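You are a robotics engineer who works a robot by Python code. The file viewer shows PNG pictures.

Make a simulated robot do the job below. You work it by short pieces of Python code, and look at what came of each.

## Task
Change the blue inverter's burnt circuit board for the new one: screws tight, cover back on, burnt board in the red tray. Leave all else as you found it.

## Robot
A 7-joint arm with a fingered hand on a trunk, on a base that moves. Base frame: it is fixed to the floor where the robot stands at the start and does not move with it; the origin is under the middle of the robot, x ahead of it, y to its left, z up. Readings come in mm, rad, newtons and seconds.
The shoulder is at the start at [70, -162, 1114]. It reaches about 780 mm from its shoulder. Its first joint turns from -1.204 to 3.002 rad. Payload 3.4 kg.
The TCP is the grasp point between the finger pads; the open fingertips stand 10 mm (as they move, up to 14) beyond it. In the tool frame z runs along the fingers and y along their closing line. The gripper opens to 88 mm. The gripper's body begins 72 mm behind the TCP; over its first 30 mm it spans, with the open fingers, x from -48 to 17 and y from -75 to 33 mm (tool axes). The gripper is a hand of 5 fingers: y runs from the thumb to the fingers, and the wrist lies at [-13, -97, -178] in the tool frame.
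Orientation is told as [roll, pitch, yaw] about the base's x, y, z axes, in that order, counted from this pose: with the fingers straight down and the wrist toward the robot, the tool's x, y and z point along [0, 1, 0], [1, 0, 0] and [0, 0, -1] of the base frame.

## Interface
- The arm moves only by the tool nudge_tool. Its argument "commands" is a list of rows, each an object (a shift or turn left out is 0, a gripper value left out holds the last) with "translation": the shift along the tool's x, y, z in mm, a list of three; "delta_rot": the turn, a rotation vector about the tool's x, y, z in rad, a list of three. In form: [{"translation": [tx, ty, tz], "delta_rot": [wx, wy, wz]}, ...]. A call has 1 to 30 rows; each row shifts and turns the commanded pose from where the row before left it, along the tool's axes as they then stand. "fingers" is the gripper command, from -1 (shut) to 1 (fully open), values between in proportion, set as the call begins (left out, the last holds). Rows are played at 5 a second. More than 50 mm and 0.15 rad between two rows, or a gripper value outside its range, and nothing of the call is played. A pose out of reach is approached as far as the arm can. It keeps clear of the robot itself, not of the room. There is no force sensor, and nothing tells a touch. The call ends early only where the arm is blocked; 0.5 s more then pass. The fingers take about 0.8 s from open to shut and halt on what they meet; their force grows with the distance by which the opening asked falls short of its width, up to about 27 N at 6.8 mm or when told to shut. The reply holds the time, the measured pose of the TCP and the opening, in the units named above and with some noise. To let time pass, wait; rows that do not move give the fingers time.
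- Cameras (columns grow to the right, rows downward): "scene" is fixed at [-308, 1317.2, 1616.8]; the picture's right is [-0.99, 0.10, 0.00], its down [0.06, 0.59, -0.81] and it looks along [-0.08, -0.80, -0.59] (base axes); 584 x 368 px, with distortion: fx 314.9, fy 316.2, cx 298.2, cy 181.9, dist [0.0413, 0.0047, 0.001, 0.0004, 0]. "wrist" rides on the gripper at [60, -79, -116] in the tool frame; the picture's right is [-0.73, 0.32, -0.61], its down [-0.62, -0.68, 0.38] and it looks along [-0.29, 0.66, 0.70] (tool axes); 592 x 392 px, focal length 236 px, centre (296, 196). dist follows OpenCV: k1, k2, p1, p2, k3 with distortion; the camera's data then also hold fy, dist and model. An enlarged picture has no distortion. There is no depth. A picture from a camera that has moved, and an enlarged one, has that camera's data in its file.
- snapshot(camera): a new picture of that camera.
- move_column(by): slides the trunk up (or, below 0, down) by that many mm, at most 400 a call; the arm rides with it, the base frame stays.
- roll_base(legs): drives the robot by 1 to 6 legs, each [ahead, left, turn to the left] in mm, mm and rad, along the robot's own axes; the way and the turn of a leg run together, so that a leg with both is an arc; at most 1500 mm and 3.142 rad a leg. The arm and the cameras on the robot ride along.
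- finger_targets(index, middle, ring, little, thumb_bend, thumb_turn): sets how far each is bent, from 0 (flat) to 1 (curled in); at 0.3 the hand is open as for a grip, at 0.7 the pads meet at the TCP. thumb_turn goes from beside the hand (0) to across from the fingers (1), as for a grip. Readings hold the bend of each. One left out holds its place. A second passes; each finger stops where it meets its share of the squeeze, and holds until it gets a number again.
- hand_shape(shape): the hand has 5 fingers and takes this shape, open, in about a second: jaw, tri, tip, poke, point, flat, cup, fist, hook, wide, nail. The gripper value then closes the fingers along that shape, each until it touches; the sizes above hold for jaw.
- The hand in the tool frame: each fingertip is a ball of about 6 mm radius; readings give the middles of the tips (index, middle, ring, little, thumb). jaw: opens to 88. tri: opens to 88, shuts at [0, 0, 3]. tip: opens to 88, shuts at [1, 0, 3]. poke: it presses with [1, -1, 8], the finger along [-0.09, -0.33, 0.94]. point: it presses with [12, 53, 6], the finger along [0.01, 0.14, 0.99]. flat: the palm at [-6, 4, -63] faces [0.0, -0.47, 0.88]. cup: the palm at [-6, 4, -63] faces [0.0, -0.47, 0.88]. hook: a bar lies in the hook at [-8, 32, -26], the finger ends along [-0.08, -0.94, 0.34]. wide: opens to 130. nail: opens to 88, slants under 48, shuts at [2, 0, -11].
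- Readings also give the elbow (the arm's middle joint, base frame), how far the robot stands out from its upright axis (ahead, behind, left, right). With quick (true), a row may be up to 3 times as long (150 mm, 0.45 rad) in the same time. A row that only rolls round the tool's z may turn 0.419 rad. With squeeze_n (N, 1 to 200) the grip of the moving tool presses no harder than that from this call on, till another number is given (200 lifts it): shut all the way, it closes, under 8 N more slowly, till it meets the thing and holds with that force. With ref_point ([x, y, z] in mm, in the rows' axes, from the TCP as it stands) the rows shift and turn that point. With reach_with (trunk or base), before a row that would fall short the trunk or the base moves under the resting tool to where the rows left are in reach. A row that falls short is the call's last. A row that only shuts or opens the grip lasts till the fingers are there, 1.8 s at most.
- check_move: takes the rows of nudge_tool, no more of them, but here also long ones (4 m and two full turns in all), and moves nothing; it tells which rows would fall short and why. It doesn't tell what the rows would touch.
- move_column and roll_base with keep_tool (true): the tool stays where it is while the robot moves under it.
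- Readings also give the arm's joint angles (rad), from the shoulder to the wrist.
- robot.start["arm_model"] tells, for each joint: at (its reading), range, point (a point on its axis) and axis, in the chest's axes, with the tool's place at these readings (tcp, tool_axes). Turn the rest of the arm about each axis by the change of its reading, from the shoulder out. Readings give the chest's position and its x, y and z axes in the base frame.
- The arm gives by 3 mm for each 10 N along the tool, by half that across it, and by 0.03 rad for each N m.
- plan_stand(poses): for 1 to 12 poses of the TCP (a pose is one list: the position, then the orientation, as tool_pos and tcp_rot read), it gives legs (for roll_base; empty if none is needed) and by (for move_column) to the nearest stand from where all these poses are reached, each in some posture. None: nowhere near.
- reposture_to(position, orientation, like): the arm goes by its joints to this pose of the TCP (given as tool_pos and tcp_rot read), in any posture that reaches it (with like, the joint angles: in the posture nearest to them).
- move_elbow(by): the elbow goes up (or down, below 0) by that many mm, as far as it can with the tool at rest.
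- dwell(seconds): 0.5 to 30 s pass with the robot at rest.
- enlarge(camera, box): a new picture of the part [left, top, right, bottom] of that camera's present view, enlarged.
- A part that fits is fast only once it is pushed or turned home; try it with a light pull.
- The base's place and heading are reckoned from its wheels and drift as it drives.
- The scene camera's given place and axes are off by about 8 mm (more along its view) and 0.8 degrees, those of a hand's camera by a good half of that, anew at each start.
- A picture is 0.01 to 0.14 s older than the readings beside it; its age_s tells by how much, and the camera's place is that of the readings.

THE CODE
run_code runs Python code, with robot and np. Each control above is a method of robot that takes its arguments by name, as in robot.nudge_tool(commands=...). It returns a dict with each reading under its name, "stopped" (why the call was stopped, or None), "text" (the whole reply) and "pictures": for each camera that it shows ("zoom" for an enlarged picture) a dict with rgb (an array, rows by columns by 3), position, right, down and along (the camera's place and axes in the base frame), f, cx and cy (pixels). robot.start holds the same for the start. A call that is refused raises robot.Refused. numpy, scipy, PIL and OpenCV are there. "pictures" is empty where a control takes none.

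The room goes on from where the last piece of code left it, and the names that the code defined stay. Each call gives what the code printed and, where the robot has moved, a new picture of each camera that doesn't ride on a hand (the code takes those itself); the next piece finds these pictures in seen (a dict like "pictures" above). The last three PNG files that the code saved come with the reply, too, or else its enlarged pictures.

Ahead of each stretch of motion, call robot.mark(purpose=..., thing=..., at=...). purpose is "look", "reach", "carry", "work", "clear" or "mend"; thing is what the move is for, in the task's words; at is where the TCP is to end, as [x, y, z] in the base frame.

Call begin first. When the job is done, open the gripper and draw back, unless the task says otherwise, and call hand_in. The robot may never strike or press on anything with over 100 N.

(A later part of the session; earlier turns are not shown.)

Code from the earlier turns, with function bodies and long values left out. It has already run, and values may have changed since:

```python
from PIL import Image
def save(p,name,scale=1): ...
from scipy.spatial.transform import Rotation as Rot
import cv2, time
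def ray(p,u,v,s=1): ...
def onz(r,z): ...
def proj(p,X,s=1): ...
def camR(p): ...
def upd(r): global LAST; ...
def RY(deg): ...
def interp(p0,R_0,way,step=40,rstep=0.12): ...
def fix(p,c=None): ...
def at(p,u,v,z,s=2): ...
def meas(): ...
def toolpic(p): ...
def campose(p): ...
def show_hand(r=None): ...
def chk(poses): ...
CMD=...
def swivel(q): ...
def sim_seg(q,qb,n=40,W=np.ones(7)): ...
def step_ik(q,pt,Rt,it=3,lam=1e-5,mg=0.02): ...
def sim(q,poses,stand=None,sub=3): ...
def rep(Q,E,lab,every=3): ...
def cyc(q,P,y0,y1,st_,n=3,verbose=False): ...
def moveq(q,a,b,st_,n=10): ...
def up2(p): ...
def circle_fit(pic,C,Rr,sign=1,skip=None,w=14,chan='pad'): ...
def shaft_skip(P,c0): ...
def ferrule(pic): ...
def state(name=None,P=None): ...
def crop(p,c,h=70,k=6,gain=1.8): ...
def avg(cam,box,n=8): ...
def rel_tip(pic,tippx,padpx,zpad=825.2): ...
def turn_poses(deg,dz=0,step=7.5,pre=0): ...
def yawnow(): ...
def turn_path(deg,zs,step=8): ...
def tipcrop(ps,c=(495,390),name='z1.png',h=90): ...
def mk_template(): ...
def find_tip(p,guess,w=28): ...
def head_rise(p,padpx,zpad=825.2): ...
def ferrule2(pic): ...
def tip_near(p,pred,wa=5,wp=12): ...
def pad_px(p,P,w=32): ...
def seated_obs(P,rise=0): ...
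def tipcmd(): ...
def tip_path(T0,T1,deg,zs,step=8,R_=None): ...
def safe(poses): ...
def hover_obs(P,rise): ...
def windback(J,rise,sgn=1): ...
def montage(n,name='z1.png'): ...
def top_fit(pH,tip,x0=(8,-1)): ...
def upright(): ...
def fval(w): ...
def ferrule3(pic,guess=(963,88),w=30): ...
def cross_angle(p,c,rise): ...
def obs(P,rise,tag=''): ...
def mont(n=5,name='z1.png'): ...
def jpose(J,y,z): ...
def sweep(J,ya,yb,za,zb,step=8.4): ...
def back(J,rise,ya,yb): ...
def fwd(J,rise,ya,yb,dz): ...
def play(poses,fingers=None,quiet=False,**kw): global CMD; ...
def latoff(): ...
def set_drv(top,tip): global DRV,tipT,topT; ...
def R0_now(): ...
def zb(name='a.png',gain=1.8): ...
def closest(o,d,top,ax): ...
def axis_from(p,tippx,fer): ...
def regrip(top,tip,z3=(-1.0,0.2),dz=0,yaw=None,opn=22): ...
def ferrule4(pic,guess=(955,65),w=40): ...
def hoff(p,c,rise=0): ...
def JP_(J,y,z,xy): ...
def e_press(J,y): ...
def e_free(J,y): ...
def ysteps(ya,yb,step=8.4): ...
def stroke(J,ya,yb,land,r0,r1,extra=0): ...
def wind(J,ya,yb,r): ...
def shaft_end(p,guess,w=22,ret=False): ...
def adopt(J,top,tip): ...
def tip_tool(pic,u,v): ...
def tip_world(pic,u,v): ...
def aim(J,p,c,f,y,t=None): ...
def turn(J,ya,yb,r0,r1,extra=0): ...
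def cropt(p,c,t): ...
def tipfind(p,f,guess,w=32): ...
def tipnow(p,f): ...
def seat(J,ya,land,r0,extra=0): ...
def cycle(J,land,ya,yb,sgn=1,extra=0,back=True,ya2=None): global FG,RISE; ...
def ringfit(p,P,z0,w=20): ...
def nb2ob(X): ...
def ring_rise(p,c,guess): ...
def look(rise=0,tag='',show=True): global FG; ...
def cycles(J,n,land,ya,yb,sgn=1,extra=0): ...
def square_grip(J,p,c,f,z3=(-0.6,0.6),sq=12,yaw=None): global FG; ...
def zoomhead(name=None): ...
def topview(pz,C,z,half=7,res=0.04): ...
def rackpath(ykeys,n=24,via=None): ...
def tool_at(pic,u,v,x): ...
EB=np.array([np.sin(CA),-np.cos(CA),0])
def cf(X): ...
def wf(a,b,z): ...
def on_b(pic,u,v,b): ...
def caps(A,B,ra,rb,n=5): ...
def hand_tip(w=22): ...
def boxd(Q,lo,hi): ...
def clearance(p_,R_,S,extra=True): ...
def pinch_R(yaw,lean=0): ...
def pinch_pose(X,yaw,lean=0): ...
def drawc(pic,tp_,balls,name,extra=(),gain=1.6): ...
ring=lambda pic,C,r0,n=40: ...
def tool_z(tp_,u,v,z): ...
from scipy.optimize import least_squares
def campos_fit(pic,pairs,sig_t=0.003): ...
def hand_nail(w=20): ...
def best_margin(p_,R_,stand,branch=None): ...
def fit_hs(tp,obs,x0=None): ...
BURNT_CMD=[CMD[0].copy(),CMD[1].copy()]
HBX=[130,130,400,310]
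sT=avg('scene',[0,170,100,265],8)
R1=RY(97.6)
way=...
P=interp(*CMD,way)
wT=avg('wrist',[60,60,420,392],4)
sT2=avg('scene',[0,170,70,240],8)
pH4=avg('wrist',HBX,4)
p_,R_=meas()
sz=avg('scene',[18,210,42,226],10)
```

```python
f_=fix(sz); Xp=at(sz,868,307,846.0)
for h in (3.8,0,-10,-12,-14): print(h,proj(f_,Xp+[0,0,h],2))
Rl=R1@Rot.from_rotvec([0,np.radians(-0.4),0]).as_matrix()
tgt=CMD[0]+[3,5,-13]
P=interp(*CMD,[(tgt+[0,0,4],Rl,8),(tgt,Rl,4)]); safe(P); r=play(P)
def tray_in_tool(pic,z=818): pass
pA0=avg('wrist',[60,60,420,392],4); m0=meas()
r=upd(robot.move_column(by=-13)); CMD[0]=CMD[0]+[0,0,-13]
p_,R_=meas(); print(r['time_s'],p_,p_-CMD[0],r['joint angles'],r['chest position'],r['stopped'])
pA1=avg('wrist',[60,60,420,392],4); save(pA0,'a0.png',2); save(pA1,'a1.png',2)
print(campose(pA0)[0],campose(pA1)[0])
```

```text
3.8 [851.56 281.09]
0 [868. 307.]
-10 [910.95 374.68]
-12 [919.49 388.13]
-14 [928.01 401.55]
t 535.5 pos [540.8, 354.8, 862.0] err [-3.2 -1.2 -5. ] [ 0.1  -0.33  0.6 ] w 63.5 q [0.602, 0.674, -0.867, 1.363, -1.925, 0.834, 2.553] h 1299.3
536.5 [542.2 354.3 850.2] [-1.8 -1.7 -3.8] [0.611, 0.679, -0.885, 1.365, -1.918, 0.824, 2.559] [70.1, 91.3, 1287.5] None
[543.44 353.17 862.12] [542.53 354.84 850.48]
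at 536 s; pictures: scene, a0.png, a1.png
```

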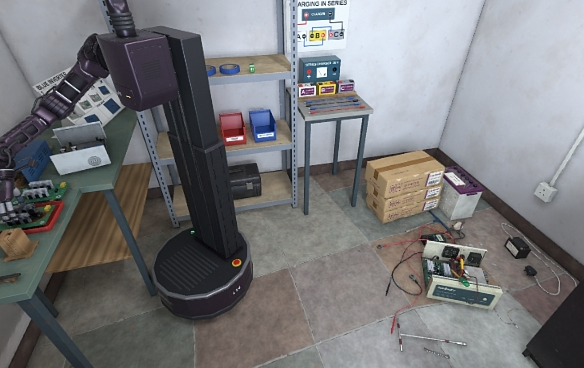

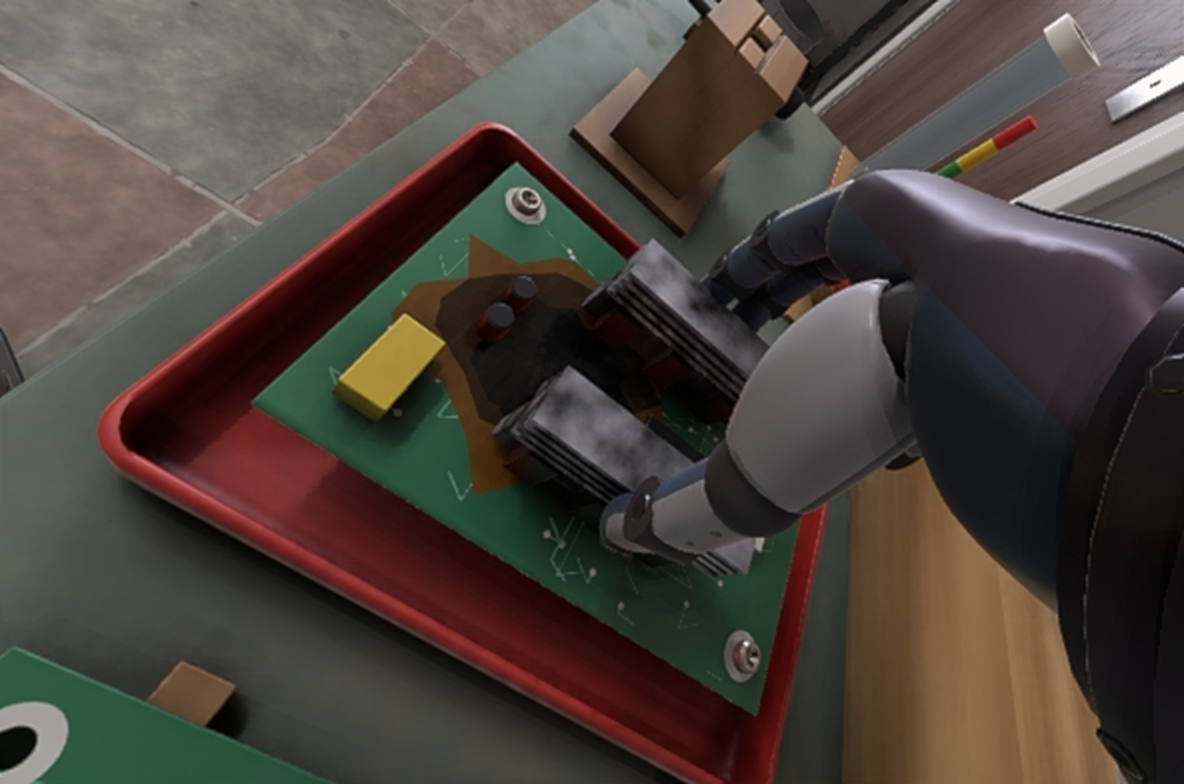

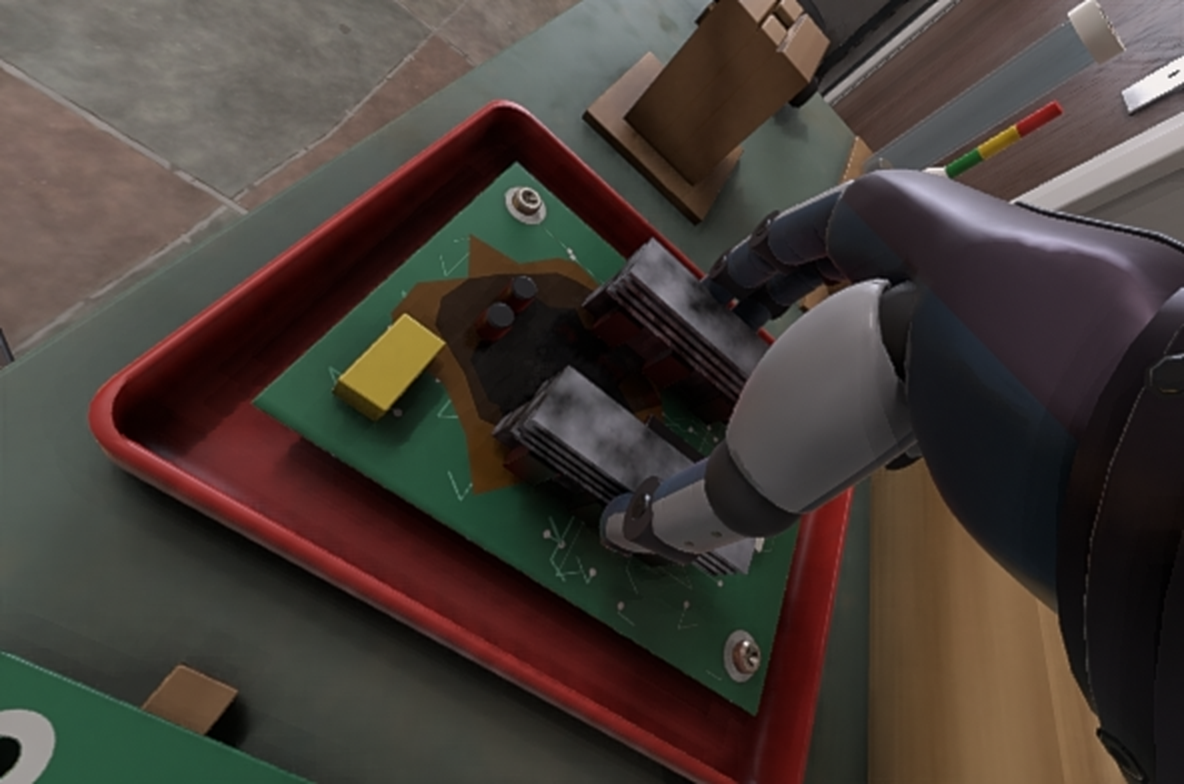

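```python
def gray2(p): return cv2.cvtColor(np.clip(up2(p)*1.5,0,255).astype(np.uint8),cv2.COLOR_RGB2GRAY)
def relmove(pa,pb,feats,guess=(0,0,0),win=31,verbose=True):
    """camera motion between two wrist pictures from features (u,v,z) of the first"""
    fa=fix(pa); X=np.array([onz(ray(fa,u,v,2),z) for u,v,z in feats])
    def cam(x):
        q=dict(fa); M=Rot.from_rotvec(x[3:]).as_matrix()@camR(fa); q.update(position=np.array(fa['position'])+x[:3],right=M[:,0],down=M[:,1],along=M[:,2]); return q
    p0=np.array([[u,v] for u,v,z in feats],np.float32); g=np.array([proj(cam(np.r_[guess,0,0,0]),x_,2) for x_ in X],np.float32)
    p1,st,e=cv2.calcOpticalFlowPyrLK(gray2(pa),gray2(pb),p0.reshape(-1,1,2),g.reshape(-1,1,2).copy(),winSize=(win,win),maxLevel=1,flags=cv2.OPTFLOW_USE_INITIAL_FLOW); p1=p1.reshape(-1,2)
    s=least_squares(lambda x:np.concatenate([proj(cam(x),x_,2)-q for x_,q in zip(X,p1)]),np.r_[guess,0,0,0],loss='soft_l1',f_scale=0.7)
    tcp,_=campose(pa); d=s.x[:3]+np.cross(s.x[3:],tcp+[0,0,-30]-np.array(fa['position']))
    if verbose: print('cam',s.x[:3],'rot',np.degrees(s.x[3:]),'board-level shift',d,'res',np.abs(s.fun).reshape(-1,2).max(1).round(1))
    return d,s.x
F0=[(185,661,811.4),(234,688,811.4),(149,698,812),(574,132,806),(684,229,806),(638,70,806),(612,134,806),(677,196,806),(487,124,818),(101,436,818),(222,205,0),(256,221,0),(350,125,0),(345,32,0),(430,40,0),(60,715,813),(18,648,813)]
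relmove(pA0,pA1,F0,(0,0,-12))
r=robot.check_move(commands=[{'translation':[0,0,0]}]); print(r['text'])
```

```text
cam [ -0.25  -0.09 -12.42] rot [ 0.01 -0.1  -0.01] board-level shift [  0.03  -0.06 -12.31] res [ 0.2  0.3  0.5  0.2  3.9  0.4  0.1  0.4  0.3  4.8  0.8 16.1  0.3  0.4  0.5  0.2  1.8]
every row is in reach
fingertips at the last pose, as now bent (base frame): [[529.0, 391.0, 847.0], [544.0, 393.0, 847.0], [562.0, 353.0, 905.0], [572.0, 354.0, 909.0], [547.0, 318.0, 846.0]]
at 536 s; pictures: scene
```

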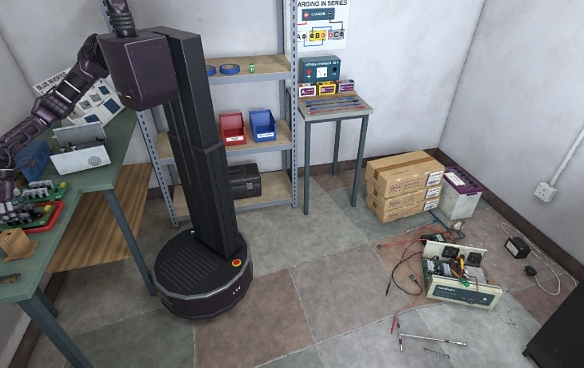

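```python
NLB=[190,115,250,155]; FRB=[255,330,315,370]
nl0=avg('wrist',NLB,4); fr0=avg('wrist',FRB,4)
r=upd(robot.move_column(by=-13)); CMD[0]=CMD[0]+[0,0,-13]
p_,R_=meas(); print(r['time_s'],p_,p_-CMD[0],r['joint angles'],r['chest position'],r['stopped'])
pA2=avg('wrist',[60,60,420,392],4); save(pA2,'a2.png',2)
nl1=avg('wrist',NLB,4); fr1=avg('wrist',FRB,4)
def pair(ps,name,gain=1.4):
    ims=[np.clip(np.asarray(p['rgb'],np.float32)*gain,0,255).astype(np.uint8) for p in ps]
    rows=[np.hstack(ims[i:i+2]) for i in range(0,len(ims),2)]; Image.fromarray(np.vstack(rows)).save(name)
pair([nl0,fr0,nl1,fr1],'b.png')
F1=[(181,665,811.4),(237,693,811.4),(143,708,812),(586,117,806),(649,53,806),(626,118,806),(690,182,806),(499,101,818),(222,196,0),(245,212,0),(341,31,0),(430,38,0),(40,720,813)]
relmove(pA1,pA2,F1,(0,0,-12.5))
```

```text
537.3 [541.6 355.1 836.7] [-2.4 -0.9 -4.3] [0.607, 0.677, -0.883, 1.363, -1.92, 0.824, 2.557] [70.5, 90.4, 1275.9] None
cam [ -0.42   0.02 -13.35] rot [ 0.05 -0.03  0.01] board-level shift [ -0.36   0.17 -13.24] res [ 0.3  0.3  0.7  0.5  0.3  0.2  0.5  0.3  0.1 11.9  0.8  0.4  1.3]
at 537 s; pictures: scene, a2.png, b.png
```

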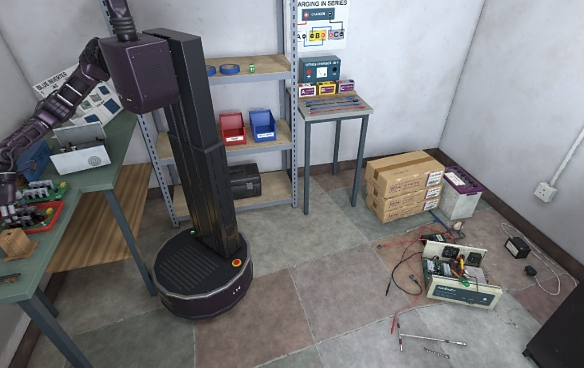

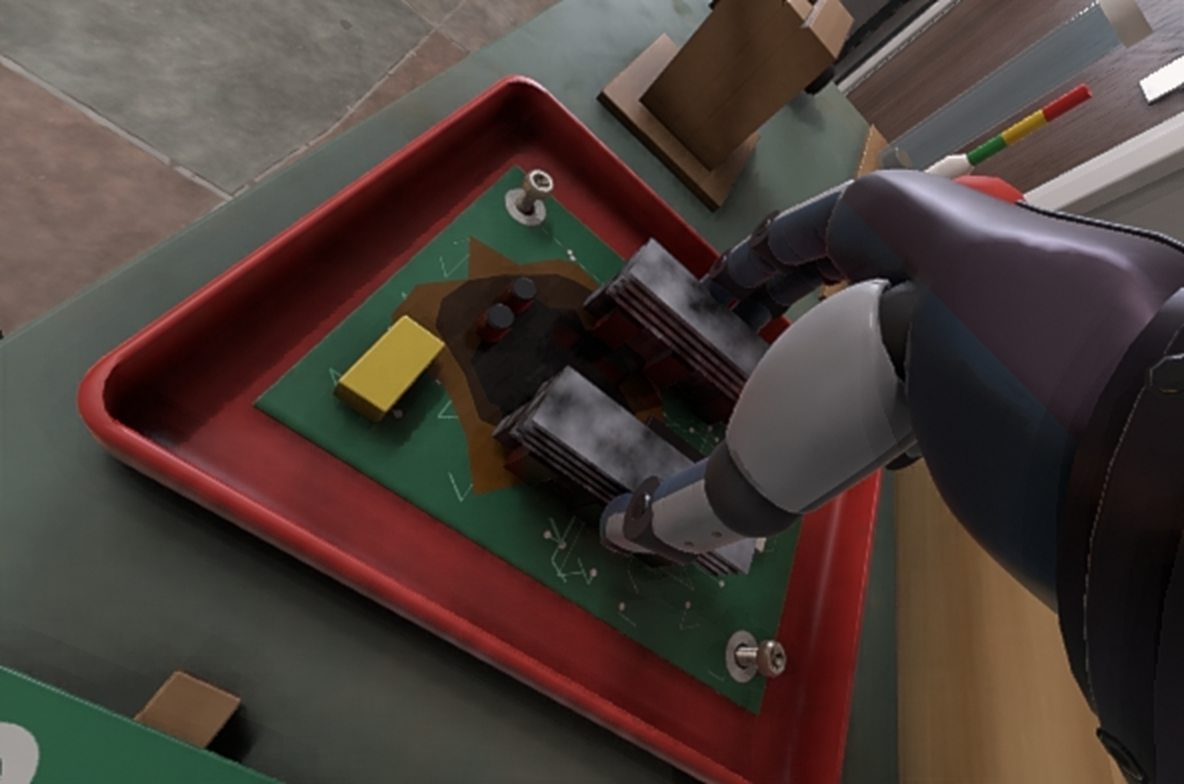

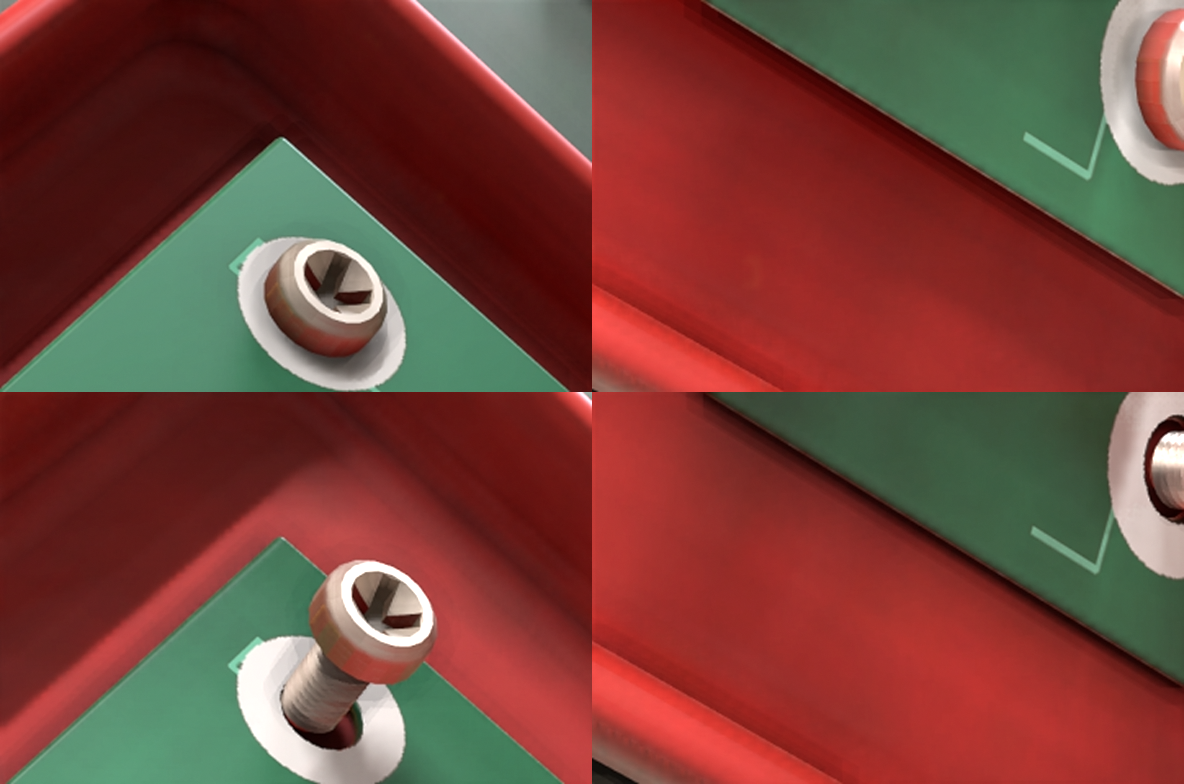

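```python
FRB=[265,315,325,355]
fr1=avg('wrist',FRB,4); save(fr1,'fr.png',2)
def rise_of(pic,pad,head,zpad,s=2):
    f_=fix(pic); Xp=onz(ray(f_,*pad,s),zpad); o,d=ray(f_,*head,s)
    # closest point of the ray to the vertical through the pad
    t=((Xp-o)[:2]@d[:2])/(d[:2]@d[:2]); Q=o+t*d; print('pad',Xp,'head',Q,'rise %.2f'%(Q[2]-zpad),'off',(Q-Xp)[:2]); return Xp,Q
zb=campose(nl1)[0][2]-29.5
rise_of(nl1,(321,319),(386,217),zb,1)
rise_of(nl0,(321,314),(339,282),campose(nl0)[0][2]-29.5,1)
s=avg('scene',[0,205,48,237],8); save(s,'s.png',2)
```

```text
pad [467.06 384.3  807.53] head [466.33 384.12 821.58] rise 14.05 off [-0.74 -0.17]
pad [466.82 385.93 820.98] head [466.45 385.84 825.39] rise 4.41 off [-0.37 -0.09]
at 537 s; pictures: fr.png, s.png
```

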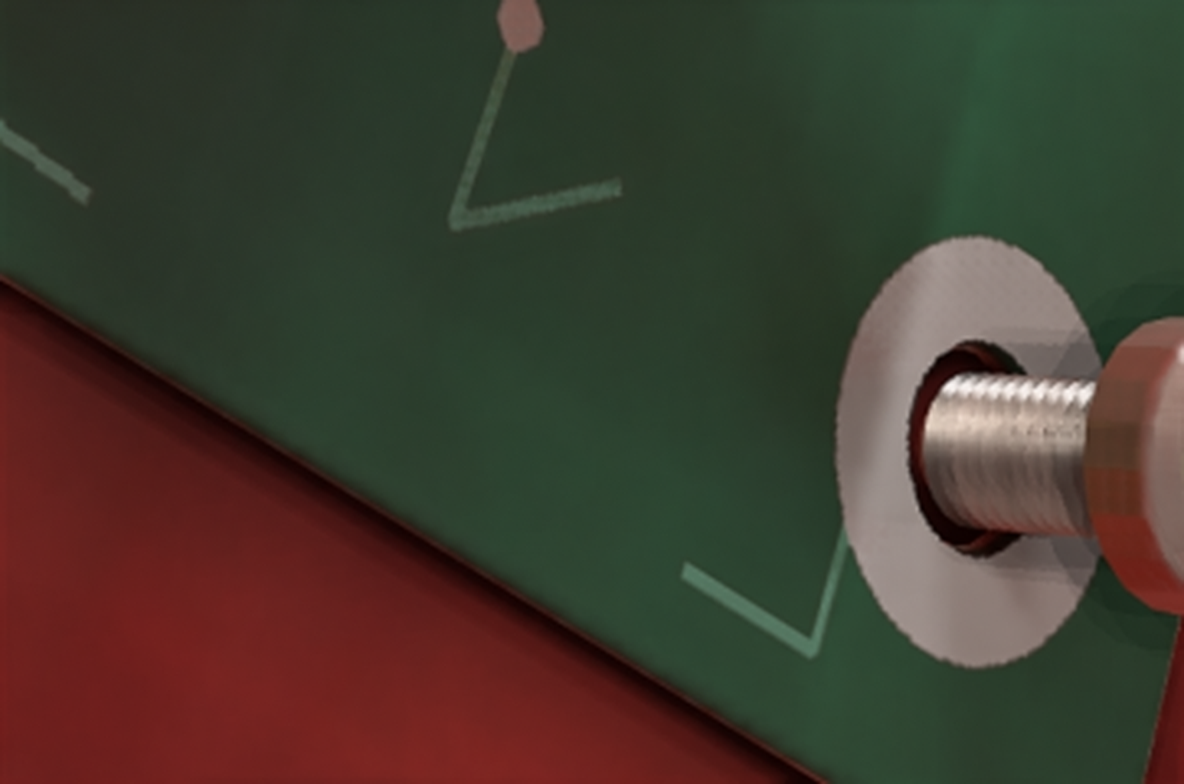

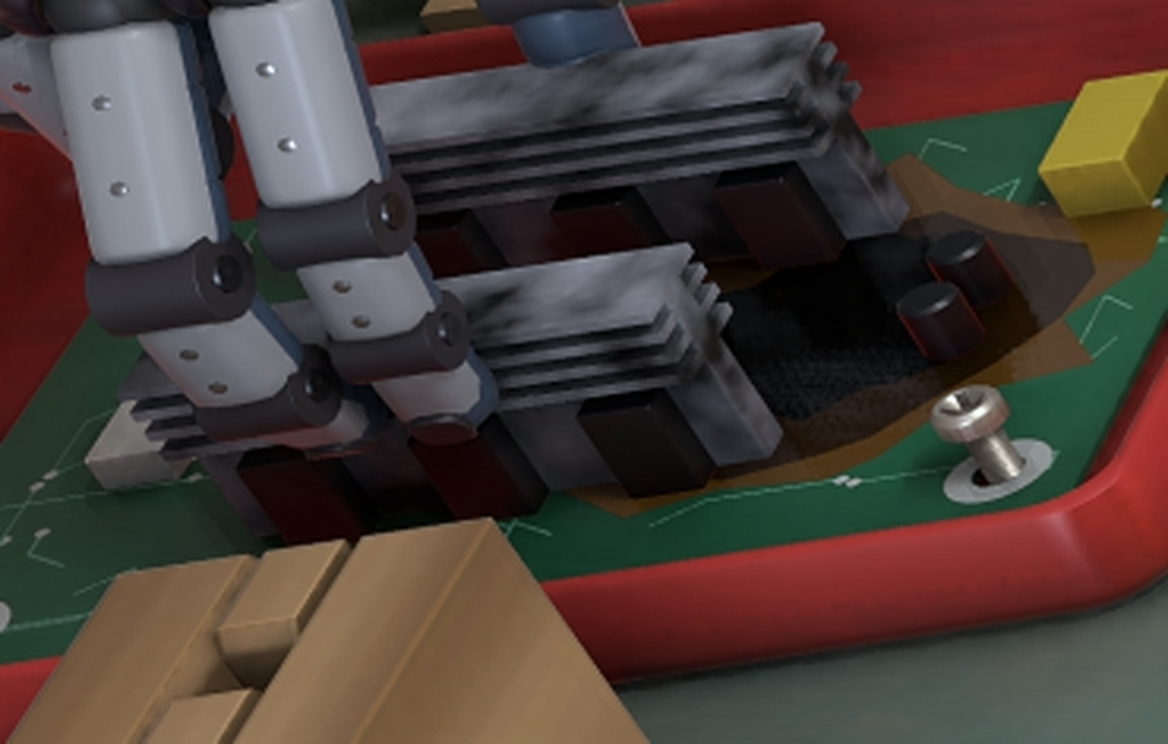

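```python
robot.mark(purpose='clear',thing='burnt circuit board',at=[542,355,875])
r=play([(CMD[0],CMD[1])],fingers=fval(78)); show_hand()
pA3=avg('wrist',[60,60,420,392],4); save(pA3,'a3.png',2)
relmove(pA2,pA3,[(181,671,811.4),(240,702,811.4),(599,97,806),(668,35,806),(641,100,806),(706,167,806),(513,77,818),(341,33,0),(430,38,0),(20,735,813)],(0,0,0))
```

```text
t 538.6 pos [541.4, 354.9, 836.5] err [-2.6 -1.1 -4.5] [ 0.12 -0.45  0.6 ] w 78.7 q [0.607, 0.677, -0.883, 1.361, -1.92, 0.822, 2.555] h 1276.0
 bend [0.34, 0.34, 0.96, 0.98, 0.34, 0.98] tips [[7.5, 45.6, 2.9], [-7.0, 44.5, 4.5], [-20.9, -5.9, -47.9], [-30.9, -6.1, -54.2], [0.3, -44.8, 3.1]] w 78.7
cam [-0.35 -0.15 -0.22] rot [ 0.01 -0.05  0.01] board-level shift [-0.22 -0.12 -0.16] res [0.  0.1 0.3 0.3 0.2 0.5 0.1 0.2 0.4 0.1]
at 539 s; pictures: scene, a3.png
```

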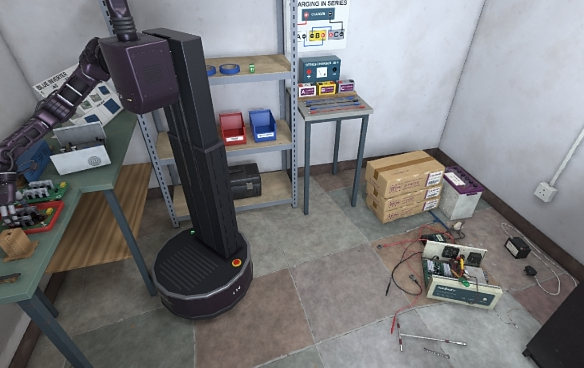

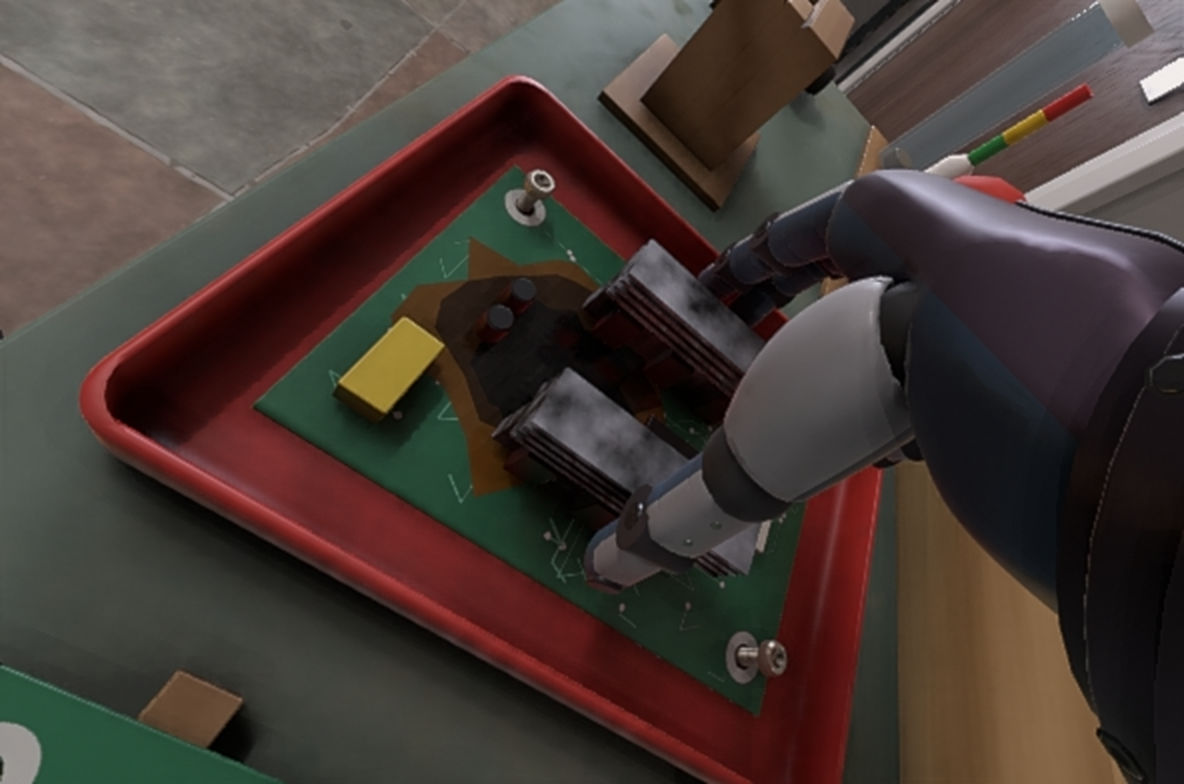

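```python
robot.mark(purpose='reach',thing='new circuit board',at=[563.5,200.6,844])
c=CMD[0]
way=[(c+[0,0,14],R1,7),(c+[0,-4,36],R1,22),(np.array([552,290,895.]),R1,40),(np.array([561,215,890.]),R1,40),(np.array([562.5,202,880.]),R1,20),(np.array([562.5,201.5,872.]),R1,10)]
P=interp(*CMD,way); safe(P); r=play(P); show_hand()
pN=avg('wrist',[60,60,420,392],4); save(pN,'a.png',2)
pN2=avg('wrist',[220,40,400,160],4); save(pN2,'b.png',2)
```

```text
t 541.0 pos [560.1, 198.1, 867.6] err [-2.4 -3.4 -4.4] [ 0.53 -0.5   0.55] w 78.6 q [0.302, 1.134, -0.733, 1.667, -1.588, 0.712, 2.356] h 1275.9
 bend [0.34, 0.34, 0.95, 0.96, 0.34, 0.98] tips [[7.5, 45.6, 2.9], [-7.0, 44.5, 4.5], [-21.0, -6.0, -46.1], [-29.6, -7.1, -51.8], [0.3, -44.8, 3.1]] w 78.6
at 541 s; pictures: scene, a.png, b.png
```

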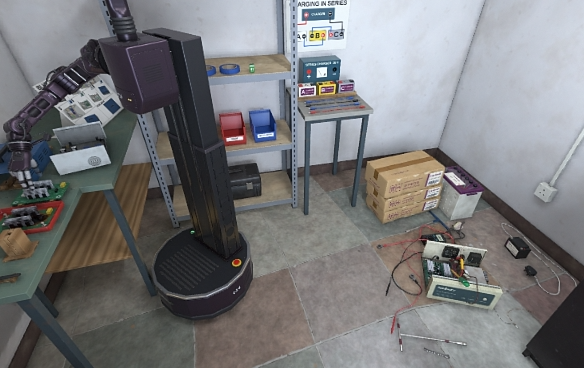

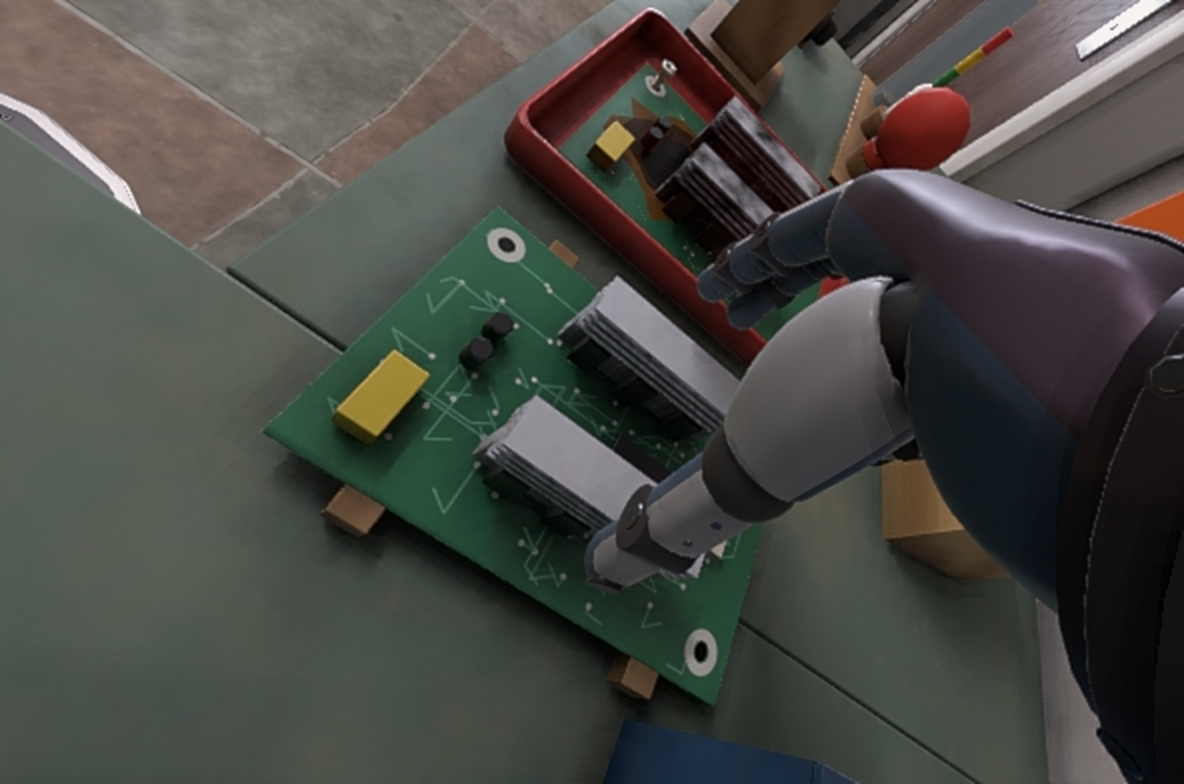

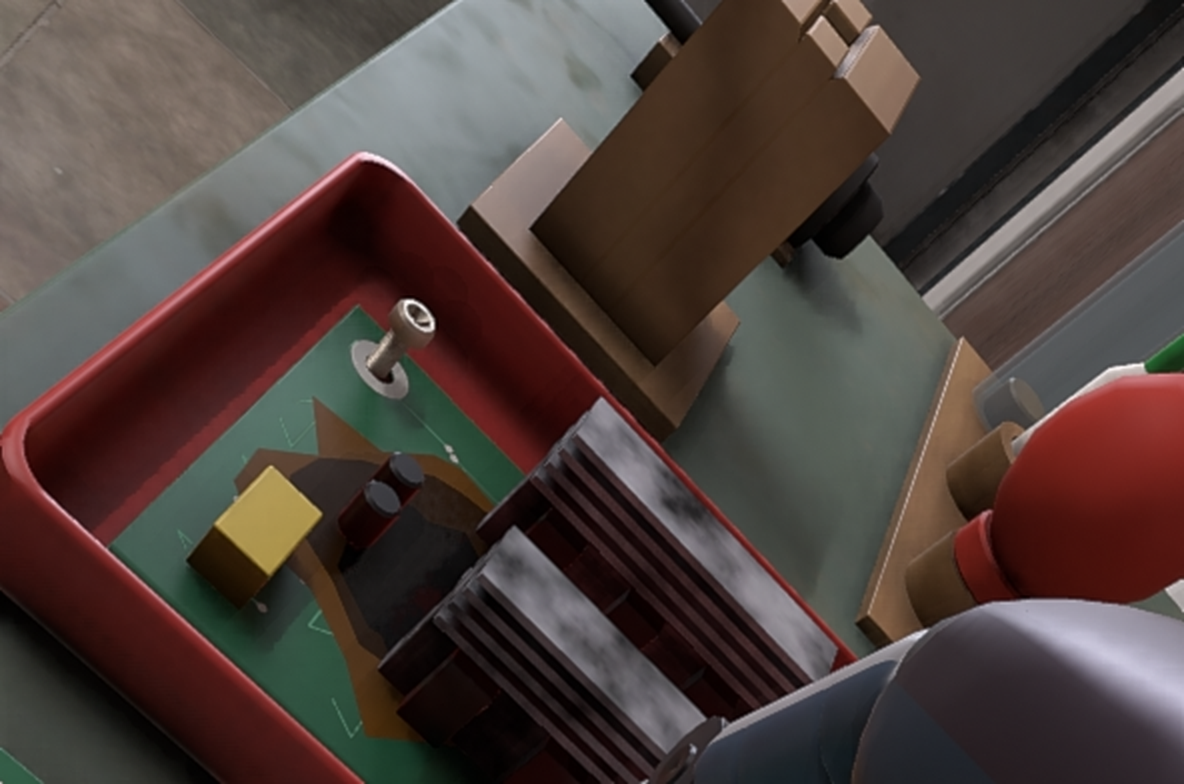

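```python
xN=fit_hs(toolpic(pN),{'1NL':(618,277),'2NL':(536,395),'2FR':(697,577),'pNL':(506,245),'cNL':(501,206),'cNR':(264,431),'cFR':(715,704),'pFR':(701,652)},np.array([0,0,20,0,0,0.]))
xN2=fit_hs(toolpic(pN),{'1NL':(618,277),'2NL':(536,395),'2FR':(697,577),'pNL':(506,245)},np.array([0,0,20,0,0,0.]))
p_,R_=meas(); print(p_+R_@xN[:3], yawnow() if callable(yawnow) else yawnow)
s=avg('scene',[0,200,54,236],8); save(s,'s.png',2)
```

```text
board in tool [-0.3   2.69 20.86] [-0.04  0.43  0.16] res [-0.  -0.2  0.4  0.5 -0.6 -0.1  1.8  0.6 -1.6 -0.3 -0.2 -0.3  0.1  1.   0.2 -1.2]
board in tool [-0.09  2.44 20.45] [0.48 0.78 0.1 ] res [-0.5 -0.5  0.4  0.1 -0.2  0.2  0.2  0.2]
[560.19 201.   846.77] 97.6
at 541 s; pictures: s.png
```

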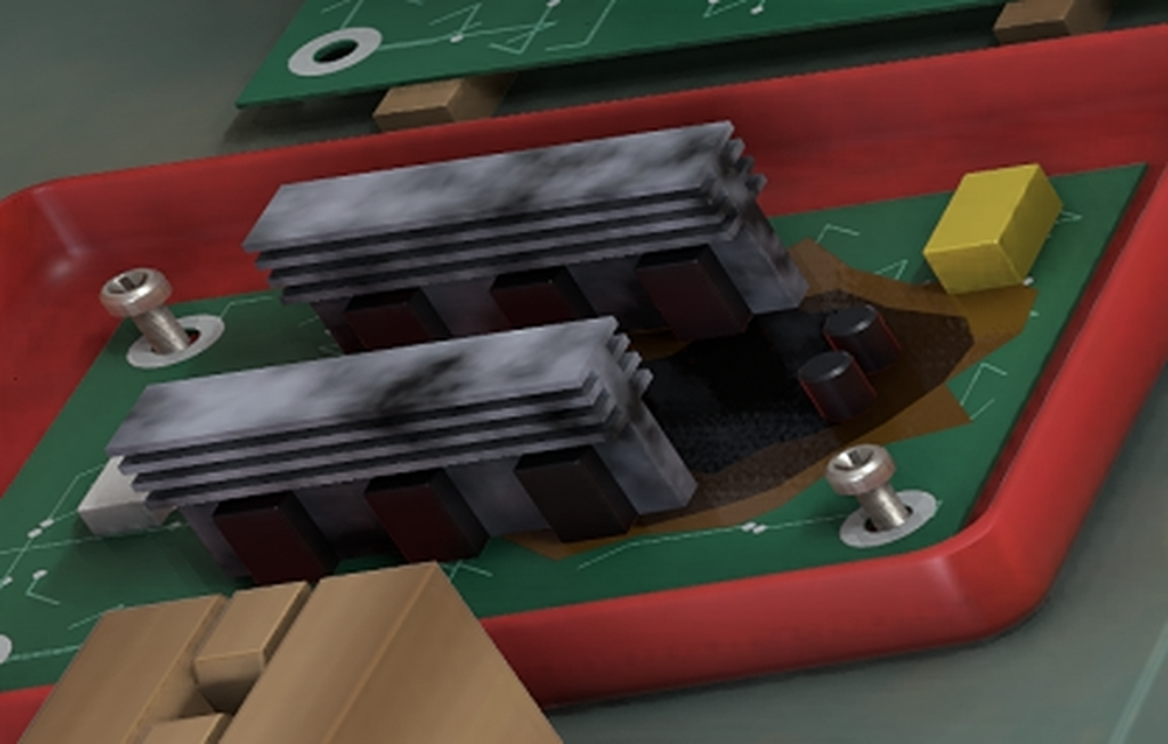

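```python
tgt=CMD[0]+[1.8,2.0,-25.8]
P=interp(*CMD,[(tgt+[0,0,8],R1,10),(tgt,R1,4)]); safe(P); r=play(P)
pN3=avg('wrist',[60,60,420,392],4); save(pN3,'a.png',2)
def track_board(pa,pb,obs,xa,dguess):
    """follow the board's marks from one picture to the next"""
    M={'1NL':(34.2,34.1,0),'1NR':(34.2,18,0),'2NL':(34.2,-18,0),'2NR':(34.2,-34.1,0),'2FR':(-34.2,-34.1,0),'pNL':(68.5,40.75,34.8),'pFR':(-68.5,-40.75,34.8),'cNL':(80.5,52.7,34.8),'cNR':(80.5,-52.7,34.8),'cFR':(-80.5,-52.7,34.8)}
    ta,tb=toolpic(pa),toolpic(pb); Rr=Rot.from_rotvec(xa[3:]).as_matrix(); ks=list(obs)
    p0=np.array([obs[k] for k in ks],np.float32)
    g=np.array([np.array(obs[k])+proj(tb,xa[:3]+dguess+Rr@np.array(M[k]),2)-proj(ta,xa[:3]+Rr@np.array(M[k]),2) for k in ks],np.float32)
    p1,st,e=cv2.calcOpticalFlowPyrLK(gray2(pa),gray2(pb),p0.reshape(-1,1,2),g.reshape(-1,1,2).copy(),winSize=(21,21),maxLevel=2,flags=cv2.OPTFLOW_USE_INITIAL_FLOW)
    o={k:tuple(np.round(q,1)) for k,q in zip(ks,p1.reshape(-1,2))}; print(o); return o,fit_hs(tb,o,xa)
obsN={'1NL':(618,277),'2NL':(536,395),'2FR':(697,577),'pNL':(506,245),'cNL':(501,206),'cNR':(264,431),'cFR':(715,704),'pFR':(701,652)}
o3,xN3=track_board(pN,pN3,obsN,xN,np.array([2,-1.7,-25.8]))
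```

```text
t 542.0 pos [562.8, 202.3, 841.0] err [-1.5 -1.2 -5.2] [ 0.43 -0.58  0.55] w 78.6 q [0.298, 1.072, -0.745, 1.581, -1.585, 0.696, 2.286] h 1275.9
{'1NL': (np.float32(655.1), np.float32(240.8)), '2NL': (np.float32(570.4), np.float32(367.0)), '2FR': (np.float32(750.7), np.float32(574.3)), 'pNL': (np.float32(527.3), np.float32(208.4)), 'cNL': (np.float32(523.1), np.float32(167.8)), 'cNR': (np.float32(255.8), np.float32(406.6)), 'cFR': (np.float32(764.4), np.float32(718.0)), 'pFR': (np.float32(747.4), np.float32(661.9))}
board in tool [ 1.04  0.73 -5.23] [-0.    0.23  0.24] res [-0.3 -0.6 -0.1  0.1  0.4  1.6  2.   1.5 -3.5 -1.   1.  -0.9 -0.2  2.1 -0.  -2.8]
at 542 s; pictures: scene, a.png
```

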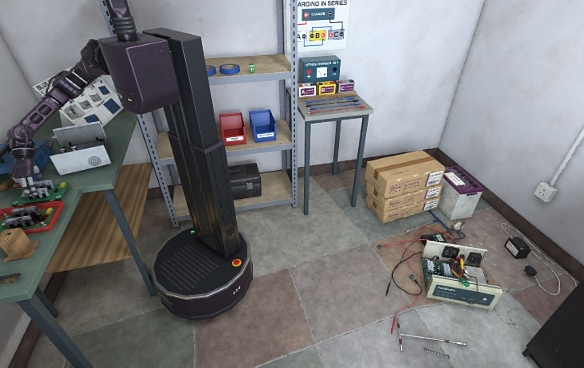

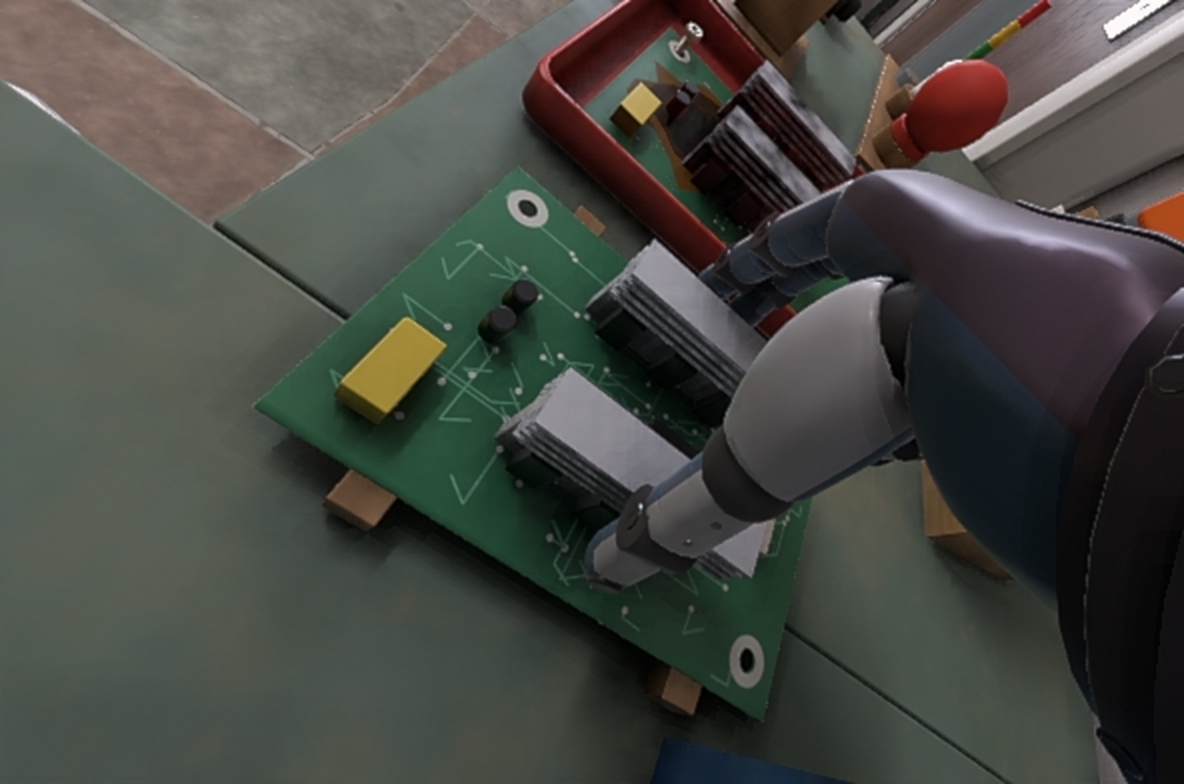

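```python
r=play([(CMD[0],CMD[1])],fingers=-1,squeeze_n=16); show_hand()
robot.mark(purpose='carry',thing='new circuit board',at=[545.5,-144,856])
c=CMD[0]; Rc=BURNT_CMD[1]; cb=BURNT_CMD[0]
P=interp(*CMD,[(c+[0,0,16],R1,8)]); safe(P); r=play(P); show_hand()
pN4=avg('wrist',[60,60,420,392],4); save(pN4,'a.png',2)
o4,xN4=track_board(pN3,pN4,o3,xN3,np.zeros(3))
```

```text
t 543.5 pos [562.6, 202.3, 841.1] err [-1.7 -1.2 -5.1] [ 0.43 -0.58  0.55] w 66.1 q [0.298, 1.072, -0.745, 1.581, -1.587, 0.696, 2.288] h 1275.9
 bend [0.42, 0.42, 0.97, 0.98, 0.39, 0.99] tips [[7.1, 35.8, 4.4], [-7.5, 36.9, 3.8], [-21.3, -5.8, -50.3], [-29.9, -6.0, -54.9], [-0.7, -38.7, 2.2]] w 66.1
t 544.4 pos [562.0, 202.6, 857.3] err [-2.3 -0.9 -4.9] [ 0.43 -0.58  0.55] w 66.2 q [0.307, 1.103, -0.74, 1.63, -1.595, 0.71, 2.335] h 1275.9
 bend [0.42, 0.42, 1.0, 1.0, 0.39, 0.99] tips [[7.1, 35.8, 4.4], [-6.0, 36.6, 2.7], [-20.4, -4.9, -53.6], [-30.7, -4.6, -58.5], [-0.7, -38.7, 2.2]] w 66.2
{'1NL': (np.float32(651.3), np.float32(243.6)), '2NL': (np.float32(566.9), np.float32(372.1)), '2FR': (np.float32(750.7), np.float32(578.0)), 'pNL': (np.float32(523.2), np.float32(212.3)), 'cNL': (np.float32(512.7), np.float32(168.0)), 'cNR': (np.float32(251.9), np.float32(416.3)), 'cFR': (np.float32(754.8), np.float32(715.7)), 'pFR': (np.float32(749.3), np.float32(664.3))}
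board in tool [ 0.75 -0.07 -3.99] [ 0.27  1.06 -0.67] res [-0.4  0.2  1.5  1.5 -1.7  0.8  0.3 -0.1  0.5  0.5 -1.  -1.1  6.2  3.2 -5.2 -5.3]
at 544 s; pictures: scene, a.png
```

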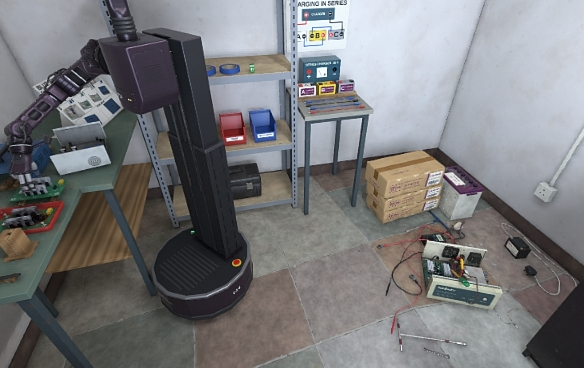

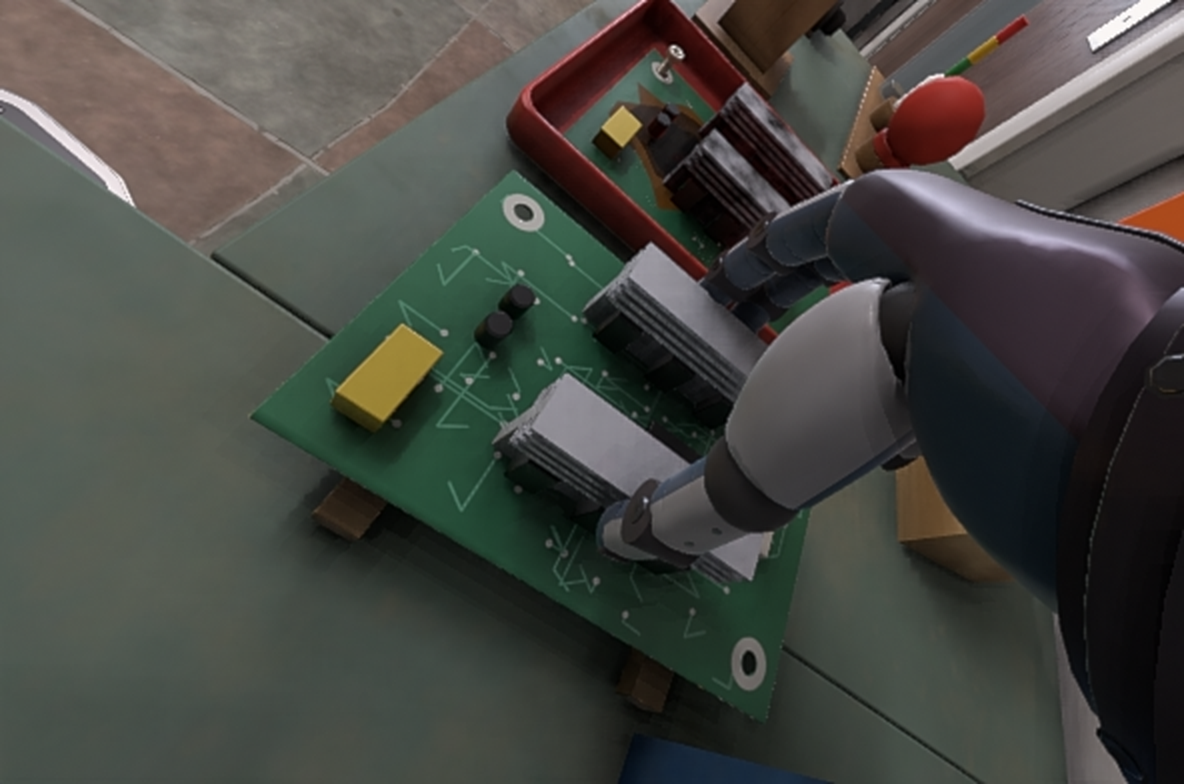

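```python
c=CMD[0]
way=[(c+[-5,2,40],R1,20),(np.array([550,195,965.]),R1,30),(np.array([546,160,992.]),RY(99),35),(np.array([543,50,997.]),RY(104),38),(np.array([540,-100,995.]),RY(111),38),(np.r_[(cb-EB*7)[:2],975],Rc,25),(np.r_[(cb-EB*5)[:2],925],Rc,25),(np.r_[(cb-EB*3)[:2],900],Rc,13)]
P=interp(*CMD,way); print(len(P)); safe(P); r=play(P); show_hand()
pN5=avg('wrist',[60,60,420,392],4); save(pN5,'a.png',2)
pN5h=avg('wrist',HBX,4); save(pN5h,'b.png',2)
s=avg('scene',[55,125,105,157],6); save(s,'s.png',2)
```

```text
22
t 550.1 pos [542.9, -141.9, 890.8] err [ 1.79 -2.64 -9.2 ] [ 0.54 -0.39  0.79] w 66.2 q [0.675, 1.723, -1.857, 1.333, -0.131, 0.976, 0.572] h 1274.7
 bend [0.42, 0.42, 1.0, 1.0, 0.39, 0.99] tips [[7.1, 35.8, 4.4], [-7.5, 35.5, 2.9], [-21.2, -4.1, -54.8], [-31.4, -4.4, -58.5], [-0.7, -38.7, 2.2]] w 66.2
at 550 s; pictures: scene, a.png, b.png, s.png
```

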